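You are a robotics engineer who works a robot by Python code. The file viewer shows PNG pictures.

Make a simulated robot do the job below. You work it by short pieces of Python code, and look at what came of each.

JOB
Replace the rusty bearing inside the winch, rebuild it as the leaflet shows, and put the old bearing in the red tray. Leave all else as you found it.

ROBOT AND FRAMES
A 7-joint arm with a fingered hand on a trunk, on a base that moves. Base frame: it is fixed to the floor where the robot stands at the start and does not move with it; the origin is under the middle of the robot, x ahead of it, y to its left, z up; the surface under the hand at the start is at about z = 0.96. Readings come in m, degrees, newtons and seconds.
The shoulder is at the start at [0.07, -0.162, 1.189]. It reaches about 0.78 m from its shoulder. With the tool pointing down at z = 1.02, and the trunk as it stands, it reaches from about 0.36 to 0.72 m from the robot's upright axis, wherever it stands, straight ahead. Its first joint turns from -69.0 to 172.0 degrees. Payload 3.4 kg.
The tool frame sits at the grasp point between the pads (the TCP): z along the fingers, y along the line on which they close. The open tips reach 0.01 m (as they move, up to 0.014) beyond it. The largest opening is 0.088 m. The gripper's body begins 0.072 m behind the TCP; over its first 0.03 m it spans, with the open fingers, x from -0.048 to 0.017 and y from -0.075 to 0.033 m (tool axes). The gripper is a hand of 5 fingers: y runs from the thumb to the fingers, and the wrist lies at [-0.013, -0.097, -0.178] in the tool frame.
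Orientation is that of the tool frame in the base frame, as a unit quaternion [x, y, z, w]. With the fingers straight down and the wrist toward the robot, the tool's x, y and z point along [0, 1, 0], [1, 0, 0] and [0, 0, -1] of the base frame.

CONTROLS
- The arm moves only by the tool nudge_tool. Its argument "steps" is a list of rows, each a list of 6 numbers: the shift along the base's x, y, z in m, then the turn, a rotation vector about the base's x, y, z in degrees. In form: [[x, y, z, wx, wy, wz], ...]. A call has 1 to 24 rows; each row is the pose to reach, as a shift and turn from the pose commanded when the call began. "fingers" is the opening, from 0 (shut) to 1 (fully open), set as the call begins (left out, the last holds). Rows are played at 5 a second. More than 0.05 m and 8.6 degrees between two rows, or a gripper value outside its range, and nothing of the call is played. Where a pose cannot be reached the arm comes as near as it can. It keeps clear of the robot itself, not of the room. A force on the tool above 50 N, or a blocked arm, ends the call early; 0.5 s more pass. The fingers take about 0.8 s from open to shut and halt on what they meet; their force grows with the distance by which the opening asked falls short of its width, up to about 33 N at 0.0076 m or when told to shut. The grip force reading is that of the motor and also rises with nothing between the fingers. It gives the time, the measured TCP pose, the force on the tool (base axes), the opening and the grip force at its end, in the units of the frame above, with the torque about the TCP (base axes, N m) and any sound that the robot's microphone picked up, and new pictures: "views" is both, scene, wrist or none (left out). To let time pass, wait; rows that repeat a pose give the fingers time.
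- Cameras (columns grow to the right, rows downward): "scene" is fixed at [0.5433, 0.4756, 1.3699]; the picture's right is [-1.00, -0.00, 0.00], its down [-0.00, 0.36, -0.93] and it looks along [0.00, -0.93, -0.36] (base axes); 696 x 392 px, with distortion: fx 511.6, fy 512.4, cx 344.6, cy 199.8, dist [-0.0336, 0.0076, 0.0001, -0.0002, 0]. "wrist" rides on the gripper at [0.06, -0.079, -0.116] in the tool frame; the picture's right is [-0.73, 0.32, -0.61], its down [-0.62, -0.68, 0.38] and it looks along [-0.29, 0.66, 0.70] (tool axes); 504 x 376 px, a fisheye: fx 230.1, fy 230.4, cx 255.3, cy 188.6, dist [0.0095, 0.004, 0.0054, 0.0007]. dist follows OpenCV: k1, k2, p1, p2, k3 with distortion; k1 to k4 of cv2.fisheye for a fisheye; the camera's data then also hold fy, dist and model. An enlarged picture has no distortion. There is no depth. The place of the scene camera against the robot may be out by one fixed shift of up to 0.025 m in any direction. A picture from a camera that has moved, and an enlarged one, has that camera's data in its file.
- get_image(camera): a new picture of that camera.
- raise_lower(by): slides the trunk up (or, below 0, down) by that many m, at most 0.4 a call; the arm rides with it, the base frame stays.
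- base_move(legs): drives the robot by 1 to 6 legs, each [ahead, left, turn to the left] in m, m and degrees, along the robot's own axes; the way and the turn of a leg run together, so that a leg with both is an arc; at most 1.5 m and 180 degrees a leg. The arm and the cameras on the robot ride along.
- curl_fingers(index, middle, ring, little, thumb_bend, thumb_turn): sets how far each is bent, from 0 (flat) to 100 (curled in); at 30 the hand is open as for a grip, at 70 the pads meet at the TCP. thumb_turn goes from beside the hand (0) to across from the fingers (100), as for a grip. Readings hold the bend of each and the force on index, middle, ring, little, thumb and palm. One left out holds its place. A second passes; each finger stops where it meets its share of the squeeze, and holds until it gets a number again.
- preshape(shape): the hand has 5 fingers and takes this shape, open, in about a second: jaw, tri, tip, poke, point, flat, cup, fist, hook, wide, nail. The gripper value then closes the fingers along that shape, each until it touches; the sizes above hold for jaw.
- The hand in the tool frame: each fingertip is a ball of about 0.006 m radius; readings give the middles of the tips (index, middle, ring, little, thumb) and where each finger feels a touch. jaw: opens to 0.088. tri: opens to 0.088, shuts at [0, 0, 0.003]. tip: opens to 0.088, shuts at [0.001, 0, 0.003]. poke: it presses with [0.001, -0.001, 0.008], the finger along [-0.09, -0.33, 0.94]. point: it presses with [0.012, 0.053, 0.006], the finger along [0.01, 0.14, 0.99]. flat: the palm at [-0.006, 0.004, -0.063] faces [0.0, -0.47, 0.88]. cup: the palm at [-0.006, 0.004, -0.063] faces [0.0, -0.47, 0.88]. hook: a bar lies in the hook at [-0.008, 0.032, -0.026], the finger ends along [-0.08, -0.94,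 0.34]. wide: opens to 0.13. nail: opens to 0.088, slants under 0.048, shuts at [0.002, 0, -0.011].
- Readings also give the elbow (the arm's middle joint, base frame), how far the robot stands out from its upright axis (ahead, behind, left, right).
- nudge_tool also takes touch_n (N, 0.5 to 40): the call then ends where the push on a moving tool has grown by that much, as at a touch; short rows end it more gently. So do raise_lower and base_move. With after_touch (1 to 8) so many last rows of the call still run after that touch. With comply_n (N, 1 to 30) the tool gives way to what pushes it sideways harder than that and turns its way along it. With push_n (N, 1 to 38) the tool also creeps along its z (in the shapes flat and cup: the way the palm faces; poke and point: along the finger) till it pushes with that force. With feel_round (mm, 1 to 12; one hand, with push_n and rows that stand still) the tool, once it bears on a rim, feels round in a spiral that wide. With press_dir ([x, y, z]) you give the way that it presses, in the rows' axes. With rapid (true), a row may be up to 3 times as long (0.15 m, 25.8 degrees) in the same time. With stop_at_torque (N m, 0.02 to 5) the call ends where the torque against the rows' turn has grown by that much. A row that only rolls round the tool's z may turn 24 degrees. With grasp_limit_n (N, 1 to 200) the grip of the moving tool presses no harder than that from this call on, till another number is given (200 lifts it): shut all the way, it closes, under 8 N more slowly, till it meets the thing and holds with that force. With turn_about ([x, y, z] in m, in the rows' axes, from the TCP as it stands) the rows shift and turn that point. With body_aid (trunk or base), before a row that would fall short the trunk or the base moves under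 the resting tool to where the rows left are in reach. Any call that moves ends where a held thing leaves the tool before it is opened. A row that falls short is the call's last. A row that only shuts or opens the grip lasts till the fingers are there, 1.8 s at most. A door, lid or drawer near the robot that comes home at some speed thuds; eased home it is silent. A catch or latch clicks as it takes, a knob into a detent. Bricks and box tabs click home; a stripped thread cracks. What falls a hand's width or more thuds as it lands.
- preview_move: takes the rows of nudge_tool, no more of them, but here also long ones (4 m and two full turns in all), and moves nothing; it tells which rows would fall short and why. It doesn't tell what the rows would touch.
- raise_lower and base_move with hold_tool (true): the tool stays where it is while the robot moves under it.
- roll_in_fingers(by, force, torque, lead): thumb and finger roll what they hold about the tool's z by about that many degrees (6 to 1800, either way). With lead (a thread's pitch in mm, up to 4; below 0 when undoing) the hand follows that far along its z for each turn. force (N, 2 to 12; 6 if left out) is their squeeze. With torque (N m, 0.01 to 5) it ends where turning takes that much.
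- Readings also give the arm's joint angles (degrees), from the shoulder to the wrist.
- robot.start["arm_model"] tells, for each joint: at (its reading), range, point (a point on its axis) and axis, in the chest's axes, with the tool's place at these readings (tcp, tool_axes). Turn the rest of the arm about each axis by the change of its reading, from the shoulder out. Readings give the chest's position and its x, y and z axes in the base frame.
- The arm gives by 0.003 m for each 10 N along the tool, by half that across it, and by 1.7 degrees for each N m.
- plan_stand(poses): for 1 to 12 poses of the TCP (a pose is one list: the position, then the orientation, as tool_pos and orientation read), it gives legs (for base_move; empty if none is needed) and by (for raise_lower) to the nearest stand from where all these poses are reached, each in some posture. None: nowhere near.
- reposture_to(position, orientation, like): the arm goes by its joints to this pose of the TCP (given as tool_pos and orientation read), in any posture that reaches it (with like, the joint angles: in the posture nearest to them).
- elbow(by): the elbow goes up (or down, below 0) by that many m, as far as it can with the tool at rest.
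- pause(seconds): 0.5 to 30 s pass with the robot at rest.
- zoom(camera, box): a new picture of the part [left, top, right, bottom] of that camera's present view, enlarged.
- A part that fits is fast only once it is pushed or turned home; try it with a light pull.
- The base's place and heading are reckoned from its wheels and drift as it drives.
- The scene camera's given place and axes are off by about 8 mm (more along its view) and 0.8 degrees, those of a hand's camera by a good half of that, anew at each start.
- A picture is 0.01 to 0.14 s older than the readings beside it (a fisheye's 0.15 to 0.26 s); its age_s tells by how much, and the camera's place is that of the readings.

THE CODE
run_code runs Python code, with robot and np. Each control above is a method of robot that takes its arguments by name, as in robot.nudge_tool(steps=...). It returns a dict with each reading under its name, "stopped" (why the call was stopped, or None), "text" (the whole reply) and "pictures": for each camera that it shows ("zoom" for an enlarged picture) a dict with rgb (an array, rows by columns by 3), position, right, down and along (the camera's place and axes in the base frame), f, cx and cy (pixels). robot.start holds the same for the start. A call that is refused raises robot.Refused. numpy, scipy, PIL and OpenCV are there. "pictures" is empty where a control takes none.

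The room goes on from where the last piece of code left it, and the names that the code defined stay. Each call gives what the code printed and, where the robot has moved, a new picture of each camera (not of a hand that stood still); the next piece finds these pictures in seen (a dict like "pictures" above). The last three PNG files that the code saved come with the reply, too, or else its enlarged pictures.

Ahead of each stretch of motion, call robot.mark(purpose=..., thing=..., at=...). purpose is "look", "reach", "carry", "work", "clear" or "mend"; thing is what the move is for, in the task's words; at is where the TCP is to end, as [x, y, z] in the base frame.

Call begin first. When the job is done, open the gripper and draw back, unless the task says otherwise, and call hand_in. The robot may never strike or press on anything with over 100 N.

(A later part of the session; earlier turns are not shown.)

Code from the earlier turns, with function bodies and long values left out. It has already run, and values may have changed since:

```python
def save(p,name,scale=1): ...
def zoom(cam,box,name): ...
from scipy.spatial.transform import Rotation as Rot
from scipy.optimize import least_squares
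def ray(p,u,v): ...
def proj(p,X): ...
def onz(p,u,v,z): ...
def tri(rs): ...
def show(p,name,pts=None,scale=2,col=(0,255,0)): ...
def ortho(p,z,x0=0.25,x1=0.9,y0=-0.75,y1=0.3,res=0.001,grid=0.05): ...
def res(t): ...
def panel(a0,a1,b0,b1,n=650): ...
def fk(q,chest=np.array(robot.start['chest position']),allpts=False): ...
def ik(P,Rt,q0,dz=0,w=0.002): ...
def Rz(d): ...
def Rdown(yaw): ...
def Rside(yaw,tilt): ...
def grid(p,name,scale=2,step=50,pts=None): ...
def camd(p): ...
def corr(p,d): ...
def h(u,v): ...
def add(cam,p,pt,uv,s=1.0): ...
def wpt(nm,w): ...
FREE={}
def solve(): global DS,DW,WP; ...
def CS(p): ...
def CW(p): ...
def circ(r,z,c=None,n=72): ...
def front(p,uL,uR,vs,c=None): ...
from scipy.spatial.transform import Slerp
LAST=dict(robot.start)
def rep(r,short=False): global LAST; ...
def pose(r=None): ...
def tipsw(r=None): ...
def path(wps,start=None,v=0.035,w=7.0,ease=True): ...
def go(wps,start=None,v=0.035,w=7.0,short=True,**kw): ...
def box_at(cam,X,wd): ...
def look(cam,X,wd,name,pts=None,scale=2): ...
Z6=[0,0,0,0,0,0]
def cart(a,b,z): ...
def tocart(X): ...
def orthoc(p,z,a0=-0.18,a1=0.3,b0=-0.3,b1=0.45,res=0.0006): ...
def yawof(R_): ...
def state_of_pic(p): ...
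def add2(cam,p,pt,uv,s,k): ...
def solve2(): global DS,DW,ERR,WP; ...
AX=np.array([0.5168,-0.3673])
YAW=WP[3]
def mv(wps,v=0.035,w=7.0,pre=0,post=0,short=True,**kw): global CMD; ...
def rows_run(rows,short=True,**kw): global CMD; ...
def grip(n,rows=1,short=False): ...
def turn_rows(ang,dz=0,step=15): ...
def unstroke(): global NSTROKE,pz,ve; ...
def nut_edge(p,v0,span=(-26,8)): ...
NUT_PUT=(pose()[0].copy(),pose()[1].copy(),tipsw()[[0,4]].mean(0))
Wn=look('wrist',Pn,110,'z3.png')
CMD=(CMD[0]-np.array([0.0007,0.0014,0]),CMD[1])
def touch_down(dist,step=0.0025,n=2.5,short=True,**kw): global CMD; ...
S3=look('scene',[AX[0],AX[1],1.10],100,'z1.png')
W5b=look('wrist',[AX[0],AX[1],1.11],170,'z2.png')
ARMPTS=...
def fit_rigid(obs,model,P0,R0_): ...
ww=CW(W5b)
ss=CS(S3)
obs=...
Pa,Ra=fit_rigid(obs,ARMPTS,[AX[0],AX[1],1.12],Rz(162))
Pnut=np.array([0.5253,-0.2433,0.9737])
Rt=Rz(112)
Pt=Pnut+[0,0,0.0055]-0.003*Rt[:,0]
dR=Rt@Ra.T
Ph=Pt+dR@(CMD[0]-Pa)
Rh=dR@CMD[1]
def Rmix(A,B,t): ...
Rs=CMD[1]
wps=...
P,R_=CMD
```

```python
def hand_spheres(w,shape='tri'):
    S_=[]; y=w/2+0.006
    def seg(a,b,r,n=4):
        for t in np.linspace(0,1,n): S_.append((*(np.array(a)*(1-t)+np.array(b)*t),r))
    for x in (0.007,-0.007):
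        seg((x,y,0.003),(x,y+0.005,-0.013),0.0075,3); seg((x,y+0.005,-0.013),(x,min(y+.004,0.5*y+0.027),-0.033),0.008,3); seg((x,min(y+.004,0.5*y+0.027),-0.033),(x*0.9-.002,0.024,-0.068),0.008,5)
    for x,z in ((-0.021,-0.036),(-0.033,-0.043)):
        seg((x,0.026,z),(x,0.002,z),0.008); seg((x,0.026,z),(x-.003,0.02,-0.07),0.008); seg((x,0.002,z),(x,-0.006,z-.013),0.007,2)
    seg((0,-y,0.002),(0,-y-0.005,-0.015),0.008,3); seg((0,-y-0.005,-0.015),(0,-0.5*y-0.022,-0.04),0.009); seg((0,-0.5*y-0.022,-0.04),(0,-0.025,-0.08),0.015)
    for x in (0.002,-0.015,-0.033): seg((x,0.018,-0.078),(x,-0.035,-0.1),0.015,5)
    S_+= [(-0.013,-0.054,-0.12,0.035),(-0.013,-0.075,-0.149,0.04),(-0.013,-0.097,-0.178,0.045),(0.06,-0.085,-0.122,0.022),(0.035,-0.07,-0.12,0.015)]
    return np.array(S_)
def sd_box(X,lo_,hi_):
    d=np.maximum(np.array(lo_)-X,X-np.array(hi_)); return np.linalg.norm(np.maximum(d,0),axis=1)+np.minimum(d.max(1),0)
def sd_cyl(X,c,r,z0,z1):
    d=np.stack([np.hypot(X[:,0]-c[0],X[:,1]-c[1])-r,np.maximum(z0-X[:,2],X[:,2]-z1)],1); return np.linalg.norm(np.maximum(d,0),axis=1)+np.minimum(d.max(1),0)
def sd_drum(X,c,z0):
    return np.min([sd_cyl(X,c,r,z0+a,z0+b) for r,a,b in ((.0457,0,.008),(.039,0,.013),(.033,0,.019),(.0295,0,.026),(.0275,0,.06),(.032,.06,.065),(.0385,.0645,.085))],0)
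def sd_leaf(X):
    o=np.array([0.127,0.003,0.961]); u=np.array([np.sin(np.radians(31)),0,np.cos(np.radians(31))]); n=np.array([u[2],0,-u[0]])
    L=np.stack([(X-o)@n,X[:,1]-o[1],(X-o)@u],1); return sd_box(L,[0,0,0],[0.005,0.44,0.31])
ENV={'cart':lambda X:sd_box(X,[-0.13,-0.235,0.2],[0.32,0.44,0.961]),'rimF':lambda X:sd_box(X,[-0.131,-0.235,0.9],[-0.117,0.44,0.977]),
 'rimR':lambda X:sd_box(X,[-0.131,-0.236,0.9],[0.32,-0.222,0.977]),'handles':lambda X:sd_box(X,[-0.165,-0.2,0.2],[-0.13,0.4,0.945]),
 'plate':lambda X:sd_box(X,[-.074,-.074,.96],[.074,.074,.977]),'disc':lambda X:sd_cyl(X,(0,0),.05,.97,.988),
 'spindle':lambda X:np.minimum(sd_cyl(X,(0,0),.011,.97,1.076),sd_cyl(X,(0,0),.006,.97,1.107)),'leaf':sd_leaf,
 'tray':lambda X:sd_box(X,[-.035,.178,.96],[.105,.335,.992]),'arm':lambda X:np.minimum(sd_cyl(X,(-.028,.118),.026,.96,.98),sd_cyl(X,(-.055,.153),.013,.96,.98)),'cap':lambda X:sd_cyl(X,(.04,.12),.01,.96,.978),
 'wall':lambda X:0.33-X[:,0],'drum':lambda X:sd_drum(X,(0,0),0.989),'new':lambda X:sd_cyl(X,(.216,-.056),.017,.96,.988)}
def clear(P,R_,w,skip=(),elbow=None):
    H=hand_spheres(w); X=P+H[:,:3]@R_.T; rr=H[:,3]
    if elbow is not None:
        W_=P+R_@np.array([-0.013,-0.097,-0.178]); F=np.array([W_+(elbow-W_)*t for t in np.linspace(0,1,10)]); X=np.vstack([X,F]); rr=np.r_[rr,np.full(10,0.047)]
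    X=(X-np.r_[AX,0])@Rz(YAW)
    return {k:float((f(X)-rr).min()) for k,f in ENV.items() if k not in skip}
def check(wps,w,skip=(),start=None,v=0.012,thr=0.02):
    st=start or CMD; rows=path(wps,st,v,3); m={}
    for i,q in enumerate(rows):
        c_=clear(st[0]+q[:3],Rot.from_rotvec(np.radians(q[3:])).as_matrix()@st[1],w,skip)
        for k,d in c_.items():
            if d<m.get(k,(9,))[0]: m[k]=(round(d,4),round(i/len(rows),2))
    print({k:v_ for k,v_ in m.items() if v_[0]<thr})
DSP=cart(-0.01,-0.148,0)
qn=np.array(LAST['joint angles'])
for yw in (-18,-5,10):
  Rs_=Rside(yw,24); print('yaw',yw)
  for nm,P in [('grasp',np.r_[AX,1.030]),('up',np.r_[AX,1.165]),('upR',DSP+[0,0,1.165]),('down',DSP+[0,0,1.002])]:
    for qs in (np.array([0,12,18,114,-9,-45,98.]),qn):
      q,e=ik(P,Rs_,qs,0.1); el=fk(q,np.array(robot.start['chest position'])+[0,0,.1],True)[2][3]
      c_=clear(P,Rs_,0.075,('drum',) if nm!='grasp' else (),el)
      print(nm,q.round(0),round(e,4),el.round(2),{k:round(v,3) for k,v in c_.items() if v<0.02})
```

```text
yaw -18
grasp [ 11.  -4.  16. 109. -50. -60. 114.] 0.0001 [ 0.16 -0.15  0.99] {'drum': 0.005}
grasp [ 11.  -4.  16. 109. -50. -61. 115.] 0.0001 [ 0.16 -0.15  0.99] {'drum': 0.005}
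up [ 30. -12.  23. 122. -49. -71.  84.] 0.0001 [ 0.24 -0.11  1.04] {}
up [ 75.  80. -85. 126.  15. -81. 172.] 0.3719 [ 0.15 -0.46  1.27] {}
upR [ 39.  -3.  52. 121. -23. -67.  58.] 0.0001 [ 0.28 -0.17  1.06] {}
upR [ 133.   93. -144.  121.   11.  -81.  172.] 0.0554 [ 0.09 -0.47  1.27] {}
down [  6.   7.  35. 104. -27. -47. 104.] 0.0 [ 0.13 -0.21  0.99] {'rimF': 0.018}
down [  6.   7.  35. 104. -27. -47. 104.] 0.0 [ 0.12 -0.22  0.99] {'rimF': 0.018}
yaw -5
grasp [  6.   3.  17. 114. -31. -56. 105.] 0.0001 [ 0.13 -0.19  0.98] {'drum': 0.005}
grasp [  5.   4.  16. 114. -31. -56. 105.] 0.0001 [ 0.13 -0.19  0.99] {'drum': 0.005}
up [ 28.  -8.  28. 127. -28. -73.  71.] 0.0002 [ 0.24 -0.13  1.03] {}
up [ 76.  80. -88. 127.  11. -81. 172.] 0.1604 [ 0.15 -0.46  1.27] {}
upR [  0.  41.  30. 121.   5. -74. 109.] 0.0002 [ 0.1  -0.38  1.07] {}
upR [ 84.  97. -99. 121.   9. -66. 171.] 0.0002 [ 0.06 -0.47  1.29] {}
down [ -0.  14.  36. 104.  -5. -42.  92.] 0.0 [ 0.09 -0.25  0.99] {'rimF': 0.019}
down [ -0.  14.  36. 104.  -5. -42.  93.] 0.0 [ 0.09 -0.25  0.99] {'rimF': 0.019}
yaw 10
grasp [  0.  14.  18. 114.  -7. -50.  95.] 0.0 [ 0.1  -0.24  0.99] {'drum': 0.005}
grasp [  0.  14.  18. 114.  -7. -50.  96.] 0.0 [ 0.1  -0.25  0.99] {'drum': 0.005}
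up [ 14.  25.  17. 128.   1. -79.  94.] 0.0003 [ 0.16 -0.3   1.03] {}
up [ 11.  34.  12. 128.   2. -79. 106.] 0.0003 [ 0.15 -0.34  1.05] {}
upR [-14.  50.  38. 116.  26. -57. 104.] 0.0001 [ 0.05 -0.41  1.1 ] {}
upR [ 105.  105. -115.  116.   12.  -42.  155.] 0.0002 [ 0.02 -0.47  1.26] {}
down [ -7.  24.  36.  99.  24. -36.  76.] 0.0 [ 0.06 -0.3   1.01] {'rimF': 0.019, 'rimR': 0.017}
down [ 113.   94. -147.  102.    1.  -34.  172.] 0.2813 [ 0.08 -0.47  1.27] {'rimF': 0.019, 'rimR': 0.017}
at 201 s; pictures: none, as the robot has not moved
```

```python
RD=Rside(5,24); appr=np.array([np.cos(np.radians(5)),np.sin(np.radians(5)),0])
G=np.r_[AX,1.030]
Rs=CMD[1]
wps=[(cart(-0.07,0.12,1.06),Rmix(Rs,RD,0.25)),(cart(-0.105,0.07,1.07),Rmix(Rs,RD,0.6)),(G-0.10*appr+[0,0,0.02],Rmix(Rs,RD,0.95)),(G-0.07*appr+[0,0,0.004],RD)]
check(wps,0.088)
rows=path(wps,CMD,0.03,7.5); print(len(rows))
print(robot.preview_move(steps=rows)['text'])
def prev(wps):
    st=CMD; rows=[[float(x) for x in np.r_[np.array(P)-st[0],np.degrees(Rot.from_matrix(R_@st[1].T).as_rotvec())]] for P,R_ in wps]
    print(robot.preview_move(steps=rows)['text'])
prev(wps+[(G,RD),(G+[0,0,.135],RD),(DSP+[0,0,1.165],RD),(DSP+[0,0,1.002],RD)])
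# joint-space way for comparison
ch=np.array(LAST['chest position'])
for dz in (0.1,0.18):
  for nm,P in [('pre',G-0.08*appr+[0,0,.01]),('grasp',G),('up',G+[0,0,.135]),('upR',DSP+[0,0,1.165]),('down',DSP+[0,0,1.002])]:
    q,e=ik(P,RD,np.array([0,12,18,114,-9,-45,98.]),dz); print(dz,nm,q.round(0),round(e,4))
```

```text
{'drum': (0.016, 0.66)}
14
every row is in reach
fingertips at the last pose, as now bent (base frame): [[0.456, -0.411, 1.039], [0.449, -0.412, 1.026], [0.396, -0.372, 1.034], [0.386, -0.372, 1.027], [0.445, -0.335, 1.033]]
every row is in reach
fingertips at the last pose, as now bent (base frame): [[0.47, -0.543, 1.007], [0.463, -0.543, 0.994], [0.41, -0.504, 1.002], [0.4, -0.503, 0.995], [0.459, -0.466, 1.001]]
0.1 pre [-12.  10.  24. 129.  -8. -54.  97.] 0.0001
0.1 grasp [  2.  10.  18. 115. -15. -52.  98.] 0.0
0.1 up [ 25.  -0.  30. 128. -11. -77.  68.] 0.0003
0.1 upR [-12.  50.  35. 118.  19. -62. 111.] 0.0001
0.1 down [ -5.  21.  36. 101.  14. -38.  82.] 0.0
0.18 pre [-16.   7.  22. 116. -16. -37. 105.] 0.0
0.18 grasp [ -1.   8.  17. 101. -23. -36. 108.] 0.0
0.18 up [  8.   9.  21. 122. -11. -63.  89.] 0.0001
0.18 upR [ -5.  30.  36. 112.  14. -53.  91.] 0.0
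0.18 down [ -5.  18.  33.  86.  14. -21.  79.] 0.0
at 201 s; pictures: scene, wrist
```

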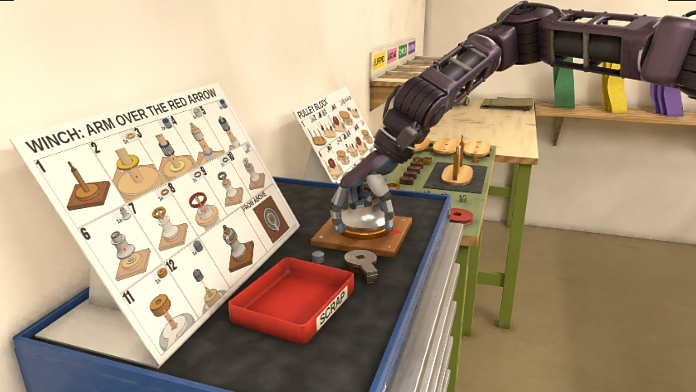

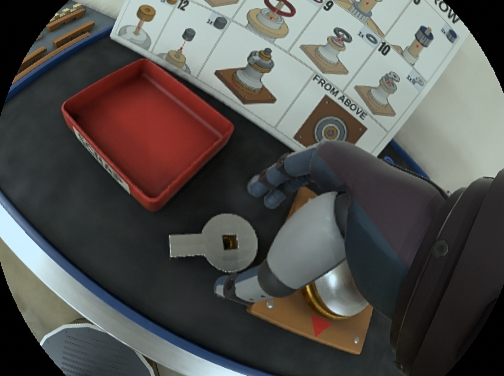

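```python
robot.mark(purpose='reach',thing='drum of the winch',at=[float(x) for x in G])
rep(robot.raise_lower(by=0.06),True)
CMD=(CMD[0]+[0,0,0.06],CMD[1]); print(CMD[0])
Rs=CMD[1]
wps=[(cart(-0.07,0.12,1.09),Rmix(Rs,RD,0.25)),(cart(-0.11,0.07,1.075),Rmix(Rs,RD,0.6)),(G-0.105*appr+[0,0,0.02],Rmix(Rs,RD,0.95)),(G-0.06*appr+[0,0,0.002],RD,0.025)]
check(wps,0.088)
mv(wps,v=0.03,w=7,fingers=0.9,short=False)
tw=tipsw()
Sx=look('scene',G-0.05*appr,160,'z1.png',tw)
Wx=look('wrist',G,170,'z2.png',np.vstack([tw,circ(.0457,.9965,AX),circ(.0275,1.03,AX)]))
```

```text
t 202.2 pos [0.5213, -0.2426, 1.0928] F [-0.3, 0.2, 0.3] T [0.02, 0.01, 0.02] w 0.0638 ff [0.1, 0.1, 0.1, 0.1, 0.0, 0.0] stop None
[ 0.5207 -0.2422  1.0932]
{}
time: 206.2
tool_pos: [0.456, -0.3731, 1.0316]
orientation: [0.838, 0.035, 0.544, -0.024]
ft_force: [0.3, -1.1, -0.7]
torque: [-0.01, 0.01, 0.0]
gripper_width: 0.08
gripper_force: 0.1
shape: tri
bend: [33.0, 34.0, 95.0, 97.0, 34.0, 98.0]
finger forces: [0.1, 0.0, 0.0, 0.0, 0.0, 0.0]
fingertips: [[0.007, 0.0459, 0.0045], [-0.0081, 0.0461, 0.0029], [-0.021, -0.0065, -0.0455], [-0.031, -0.0067, -0.0519], [0.0, -0.046, 0.002]]
joint angles: [-14.0, 51.0, -15.4, 115.4, -30.5, -62.9, 163.7]
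elbow: [0.05, -0.3984, 1.1477]
joints allow a turn about the tool's z of: [70.0, -170.0]
trunk travel left (down, up): [-0.836, 0.104]
robot x, y, heading: [0.0006, -0.0028, -0.2]
stands out: [0.475, 0.261, 0.261, 0.476]
chest position: [-0.0002, -0.0035, 1.3504]
chest axes: [[1.0, -0.0001, 0.0002], [0.0001, 1.0, 0.0021], [-0.0002, -0.0021, 1.0]]
at 206 s; pictures: scene, wrist, z1.png, z2.png
```

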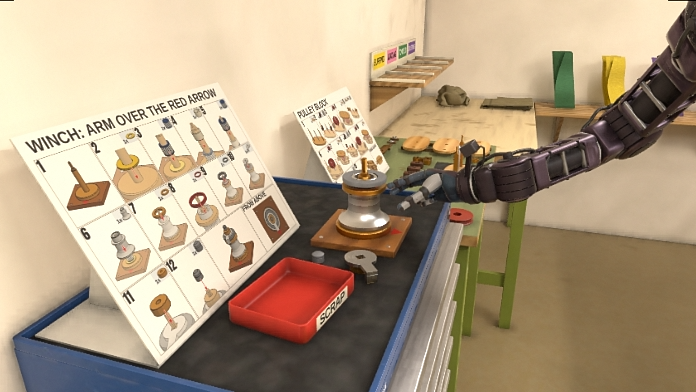

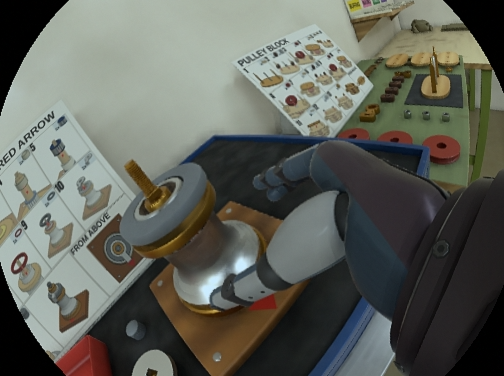

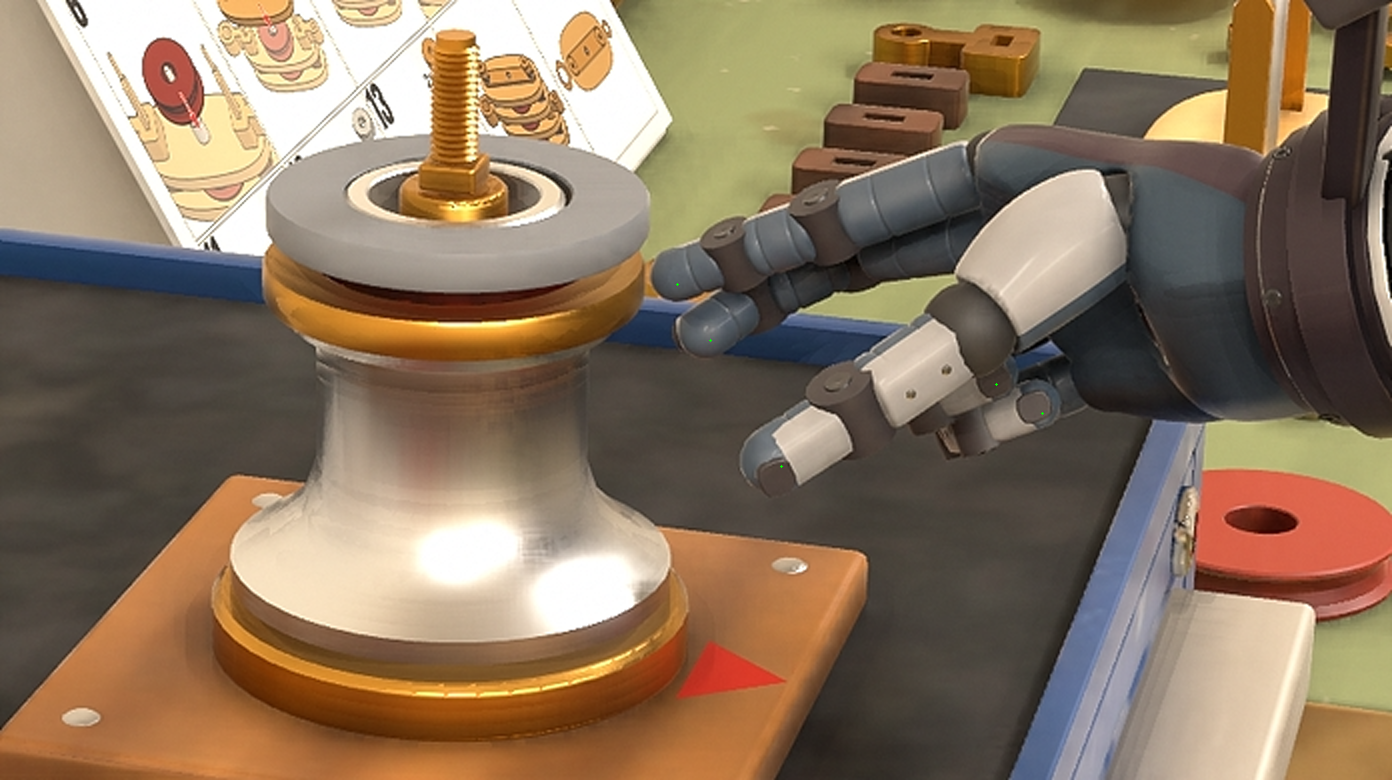

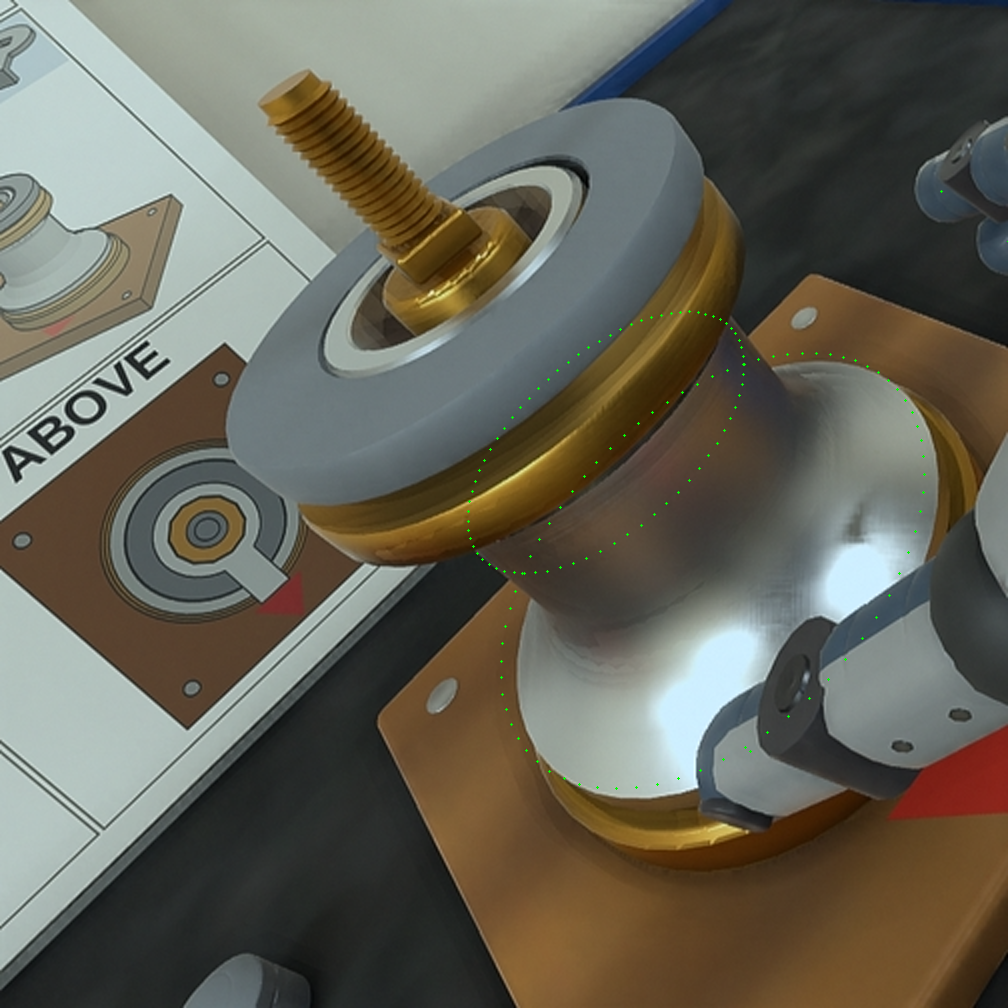

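```python
def lm(n): return FREE[n] if n in FREE else wpt(n,WP)
def hand_err(obs,P,extra=()):
    """obs: (wrist pic, landmark, uv2x); extra: (scene pic, nominal world point of hand, uv2x). true = P+e + Rot(X-P)"""
    def r(e):
        out=[]
        for p,n,uv in obs:
            X=lm(n) if isinstance(n,str) else n
            out+=list(proj(CW(p),P+Rot.from_rotvec(-e[3:]).apply(X-P-e[:3]))[0]-h(*uv))
        for p,X,uv in extra: out+=list((proj(CS(p),P+e[:3]+Rot.from_rotvec(e[3:]).apply(X-P))[0]-h(*uv))/1.5)
        return np.r_[out,e[:3]/0.003,e[3:]/np.radians(0.5)]
    s=least_squares(r,np.zeros(6),x_scale=[1e-3]*3+[1e-2]*3)
    print('err mm',(s.x[:3]*1000).round(2),'deg',np.degrees(s.x[3:]).round(2),'res',s.fun[:-6].round(1)); return s.x
e=hand_err([(Wx,'A',(441,695)),(Wx,'D',(804,318)),(Wx,'stud',(290,92)),(Wx,'ar1',(889,819))],pose()[0],[(Sx,tw[0],(677,274)),(Sx,tw[1],(705,330)),(Sx,tw[4],(773,458))])
print('reading',pose()[0],'pic',state_of_pic(Wx)[0]-pose()[1]@np.array([0.0005,0,0]),'CMD',CMD[0])
prev([(G,RD),(G+[0,0,.135],RD),(DSP+[0,0,1.165],RD),(DSP+[0,0,1.002],RD)])
```

```text
err mm [1.38 0.51 2.32] deg [-0.11 -0.18 -0.08] res [ 0.5  0.5 -0.6  0.6 -0.1 -0.2 -0.7 -0.9 -1.8 -0.1 -0.1 -0.   0.3 -0.6]
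reading [ 0.456  -0.3731  1.0316] pic [ 0.4547 -0.3728  1.0321] CMD [ 0.457  -0.3725  1.032 ]
every row is in reach
fingertips at the last pose, as now bent (base frame): [[0.471, -0.551, 1.007], [0.464, -0.551, 0.993], [0.41, -0.504, 1.002], [0.4, -0.503, 0.995], [0.459, -0.459, 1.001]]
at 206 s; pictures: scene, wrist
```

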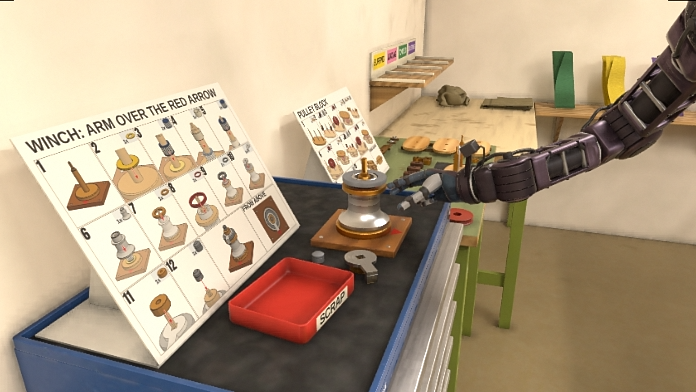

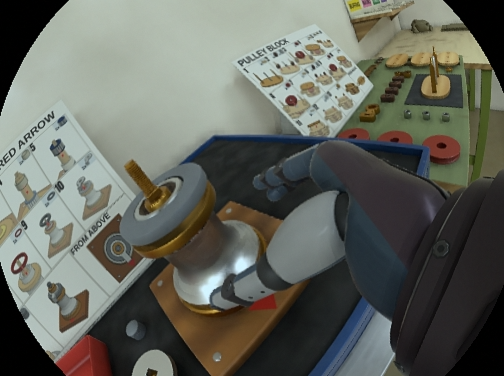

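```python
G=np.r_[AX,1.029]-0.0015*appr
mv([(G,RD)],v=0.018,fingers=0.85)
r=grip(26)
tw=tipsw(); print(tw[[0,1,4]])
Sx=look('scene',G,130,'z1.png',tw)
Wx=look('wrist',G,200,'z2.png')
```

```text
t 207.5 pos [0.5141, -0.3673, 1.0286] F [0.2, 0.3, 0.0] T [-0.01, 0.01, -0.01] w 0.0764 ff [0.1, 0.0, 0.0, 0.0, 0.0, 0.1] stop None
time: 209.8
tool_pos: [0.5145, -0.3671, 1.029]
orientation: [0.839, 0.036, 0.543, -0.024]
ft_force: [2.0, 0.1, 0.4]
mean force: [-0.02, -0.36, -0.03]
torque: [-0.05, 0.01, -0.02]
gripper_width: 0.0521
gripper_force: 26.2
shape: tri
bend: [46.0, 47.0, 96.0, 97.0, 46.0, 100.0]
finger forces: [8.0, 8.3, 0.0, 0.0, 16.3, 0.0]
fingertips: [[0.0076, 0.032, 0.0034], [-0.0078, 0.0308, 0.0035], [-0.0206, -0.0056, -0.0489], [-0.03, -0.007, -0.0532], [-0.0002, -0.0314, 0.0031]]
touch: [[0.0059, 0.0276, 0.0019], [-0.0074, 0.0281, 0.0037], -, -, [0.0003, -0.0279, 0.0014]]
joint angles: [-2.7, 39.0, -11.9, 105.4, -28.2, -56.5, 149.0]
elbow: [0.0862, -0.3507, 1.1055]
joints allow a turn about the tool's z of: [70.0, -210.0]
trunk travel left (down, up): [-0.836, 0.104]
robot x, y, heading: [0.0006, -0.0028, -0.2]
stands out: [0.534, 0.261, 0.261, 0.428]
chest position: [0.0004, -0.0023, 1.349]
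chest axes: [[1.0, 0.0001, -0.0003], [-0.0001, 1.0, 0.002], [0.0003, -0.002, 1.0]]
[[ 0.5235 -0.3984  1.0345]
 [ 0.5172 -0.3978  1.0204]
 [ 0.5145 -0.3356  1.0276]]
at 210 s; pictures: scene, wrist, z1.png, z2.png
```

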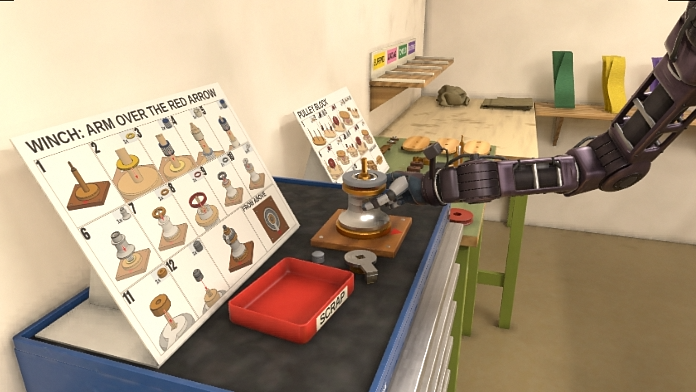

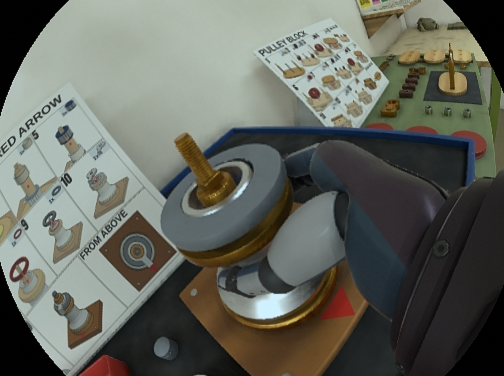

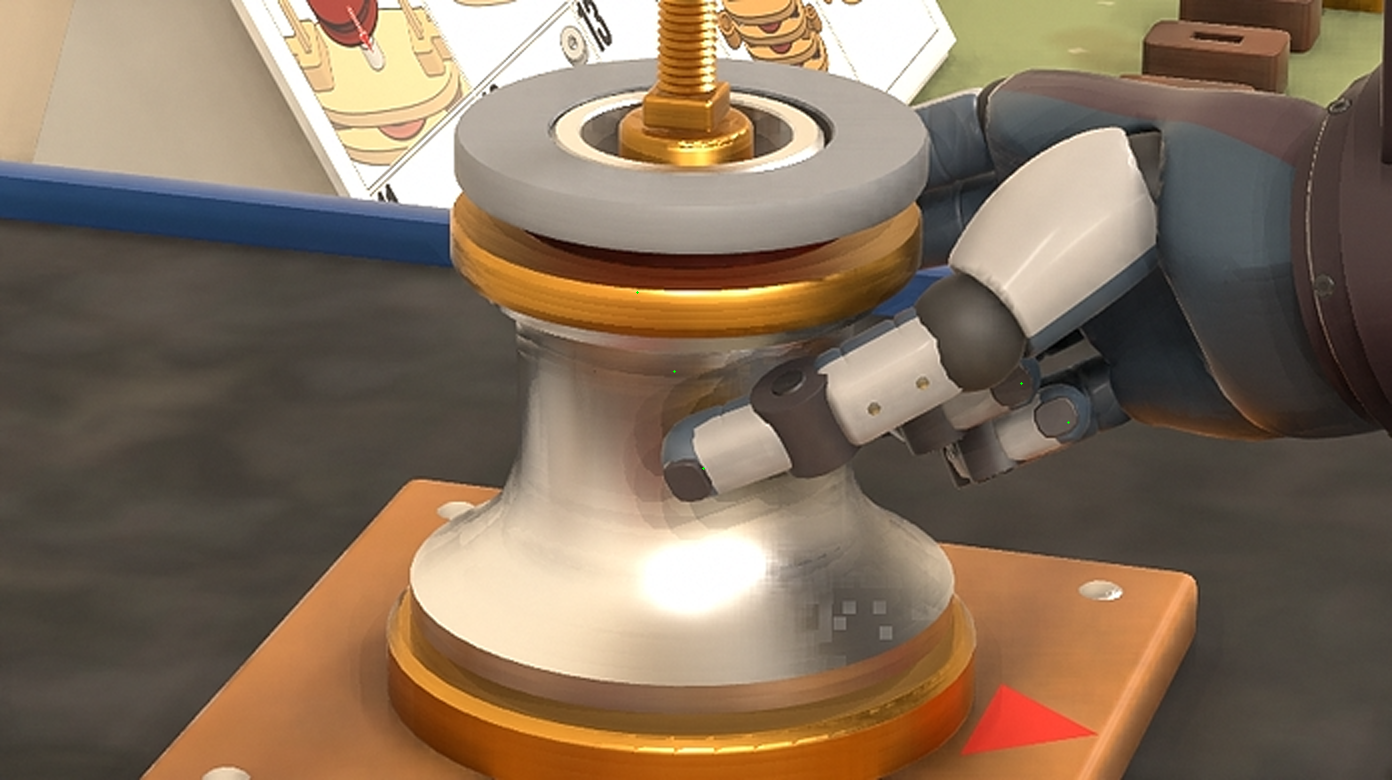

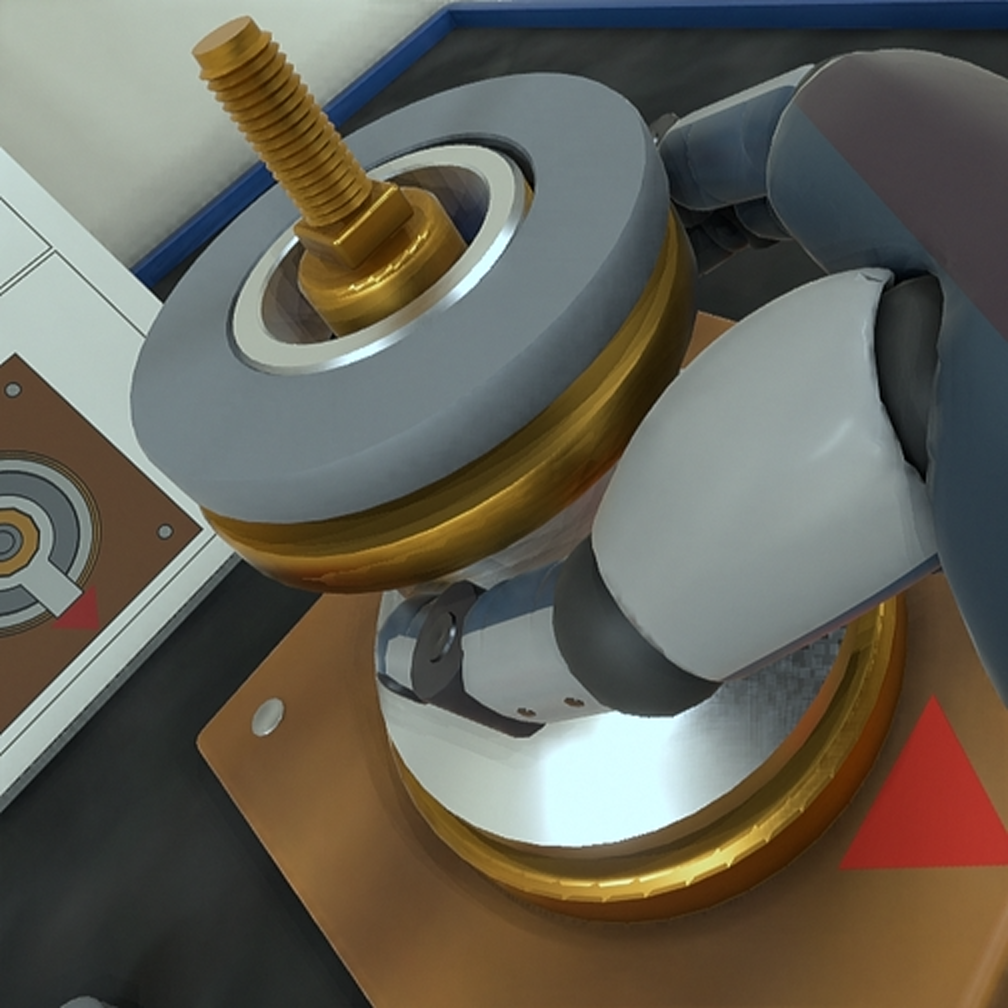

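```python
DRUM_SEAT=(CMD[0].copy(),CMD[1].copy()); W_drumseat=Wx
robot.mark(purpose='carry',thing='drum of the winch',at=[float(x) for x in CMD[0]+[0,0,0.135]])
r=rows_run([Z6]+[[0,0,z,0,0,0] for z in (.002,.005,.009,.014,.019,.022,.022)],False,touch_n=22)
Sx=look('scene',G,150,'z1.png')
Wx=look('wrist',G+[0,0,.02],200,'z2.png')
```

```text
time: 211.7
tool_pos: [0.5156, -0.369, 1.0493]
orientation: [0.839, 0.036, 0.543, -0.024]
ft_force: [0.2, -0.3, -7.1]
torque: [-0.03, -0.02, -0.02]
gripper_width: 0.042
gripper_force: 26.3
shape: tri
bend: [48.0, 48.0, 100.0, 100.0, 57.0, 100.0]
finger forces: [12.6, 13.2, 0.1, 0.0, 24.3, 0.1]
fingertips: [[0.0072, 0.0296, 0.0036], [-0.0078, 0.0308, 0.0035], [-0.0208, -0.0044, -0.0551], [-0.031, -0.0053, -0.0588], [-0.0027, -0.0308, 0.0025]]
touch: [[0.0061, 0.0277, 0.0016], [-0.0081, 0.0286, 0.0044], -, -, [-0.0022, -0.0282, 0.0015]]
joint angles: [-2.4, 40.4, -10.8, 109.0, -24.9, -59.3, 146.2]
elbow: [0.0896, -0.3568, 1.1095]
joints allow a turn about the tool's z of: [60.0, -200.0]
trunk travel left (down, up): [-0.836, 0.104]
robot x, y, heading: [0.0006, -0.0028, -0.2]
stands out: [0.535, 0.261, 0.261, 0.434]
chest position: [0.0026, -0.0039, 1.349]
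chest axes: [[1.0, 0.0, -0.0009], [0.0, 1.0, 0.0025], [0.0009, -0.0025, 1.0]]
at 212 s; pictures: scene, wrist, z1.png, z2.png
```

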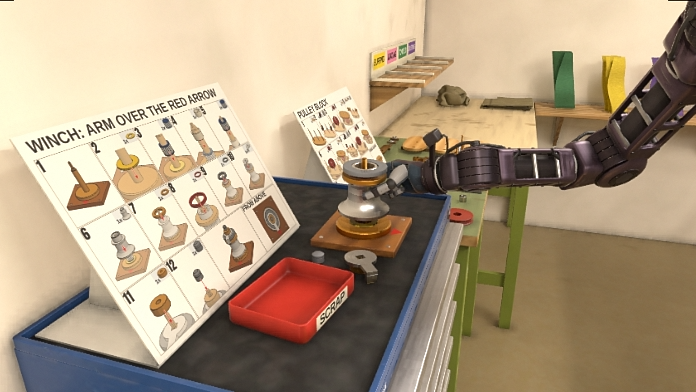

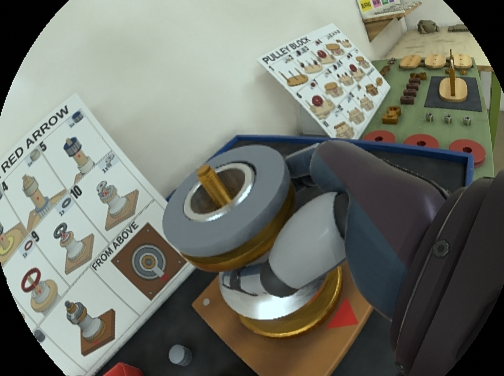

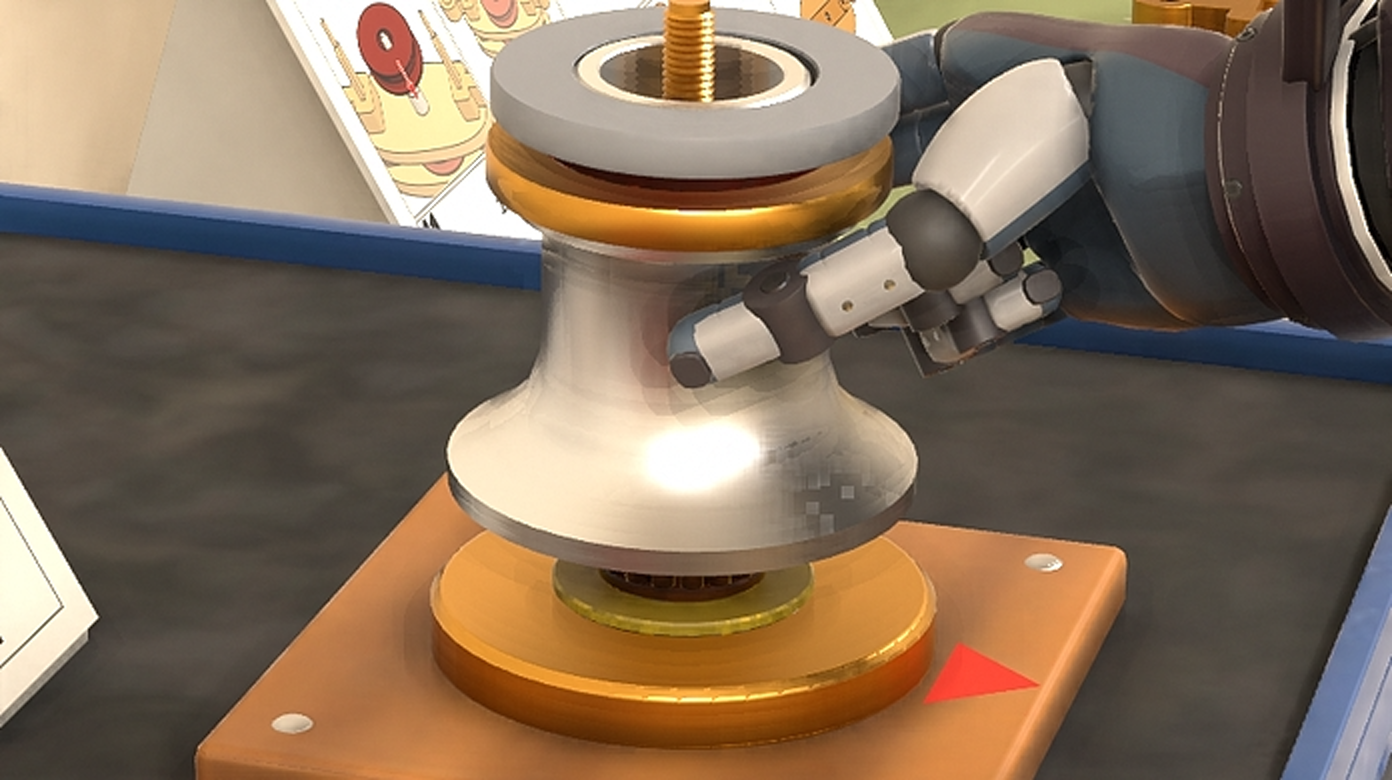

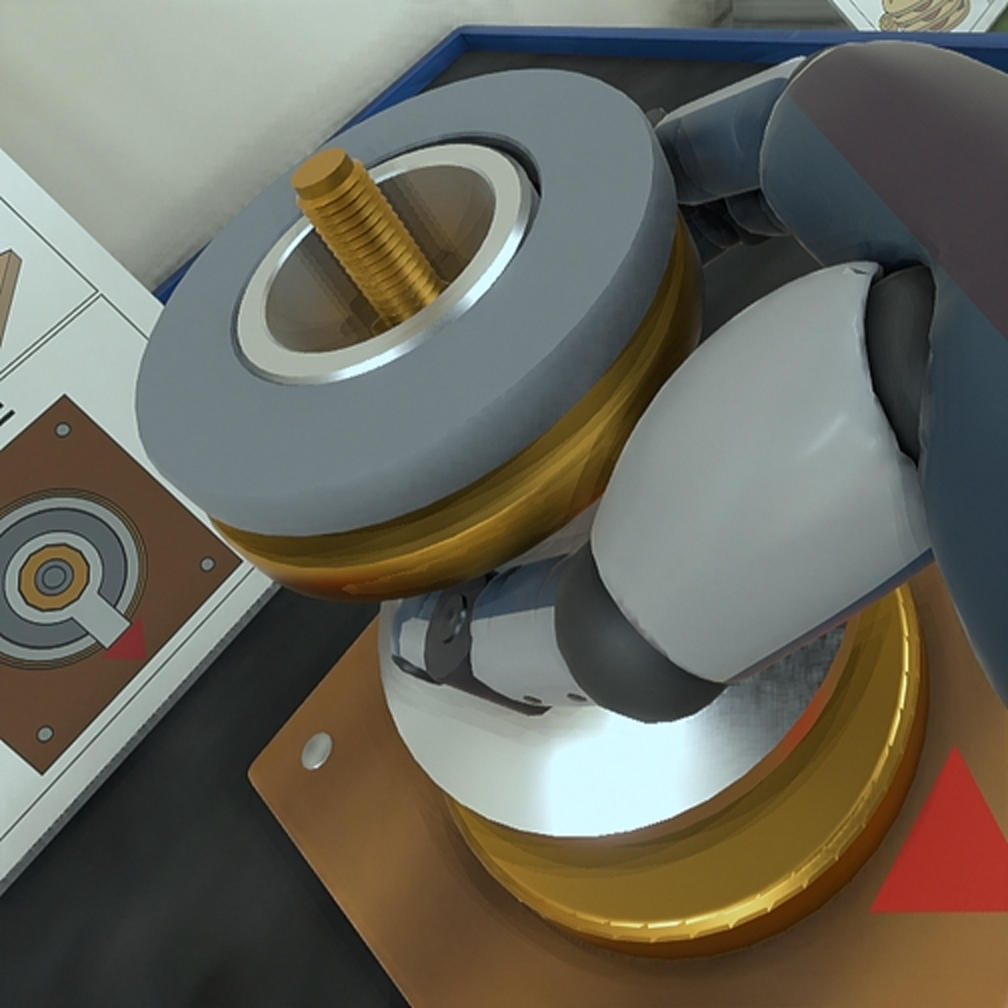

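```python
mv([(np.r_[CMD[0][:2],1.167],None)],v=0.012,short=False)
Sx=look('scene',[AX[0],AX[1],1.10],270,'z1.png')
Sy=look('scene',[AX[0],AX[1],1.04],160,'z2.png')
Wx=look('wrist',[AX[0],AX[1],1.16],220,'z3.png')
```

```text
time: 214.3
tool_pos: [0.5155, -0.3678, 1.1672]
orientation: [0.839, 0.036, 0.543, -0.024]
ft_force: [-0.4, -0.1, -6.3]
torque: [0.01, 0.01, 0.0]
gripper_width: 0.042
gripper_force: 26.5
shape: tri
bend: [48.0, 48.0, 100.0, 100.0, 58.0, 100.0]
finger forces: [12.6, 14.2, 0.1, 0.1, 25.4, 0.0]
fingertips: [[0.0056, 0.0302, 0.0037], [-0.0076, 0.0302, 0.0029], [-0.0208, -0.0044, -0.0551], [-0.0314, -0.0056, -0.0601], [-0.001, -0.0311, 0.0018]]
touch: [[0.0058, 0.028, 0.0023], [-0.0078, 0.0272, 0.0036], -, -, [-0.0009, -0.0287, 0.0007]]
joint angles: [4.7, 49.1, -6.2, 124.5, -8.1, -76.4, 135.8]
elbow: [0.1161, -0.3916, 1.1469]
joints allow a turn about the tool's z of: [0.0, -130.0]
trunk travel left (down, up): [-0.836, 0.104]
robot x, y, heading: [0.0006, -0.0028, -0.2]
stands out: [0.534, 0.261, 0.261, 0.473]
chest position: [0.0028, -0.0041, 1.349]
chest axes: [[1.0, 0.0, -0.0011], [0.0, 1.0, 0.0027], [0.0011, -0.0027, 1.0]]
at 214 s; pictures: scene, wrist, z1.png, z2.png, z3.png
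```

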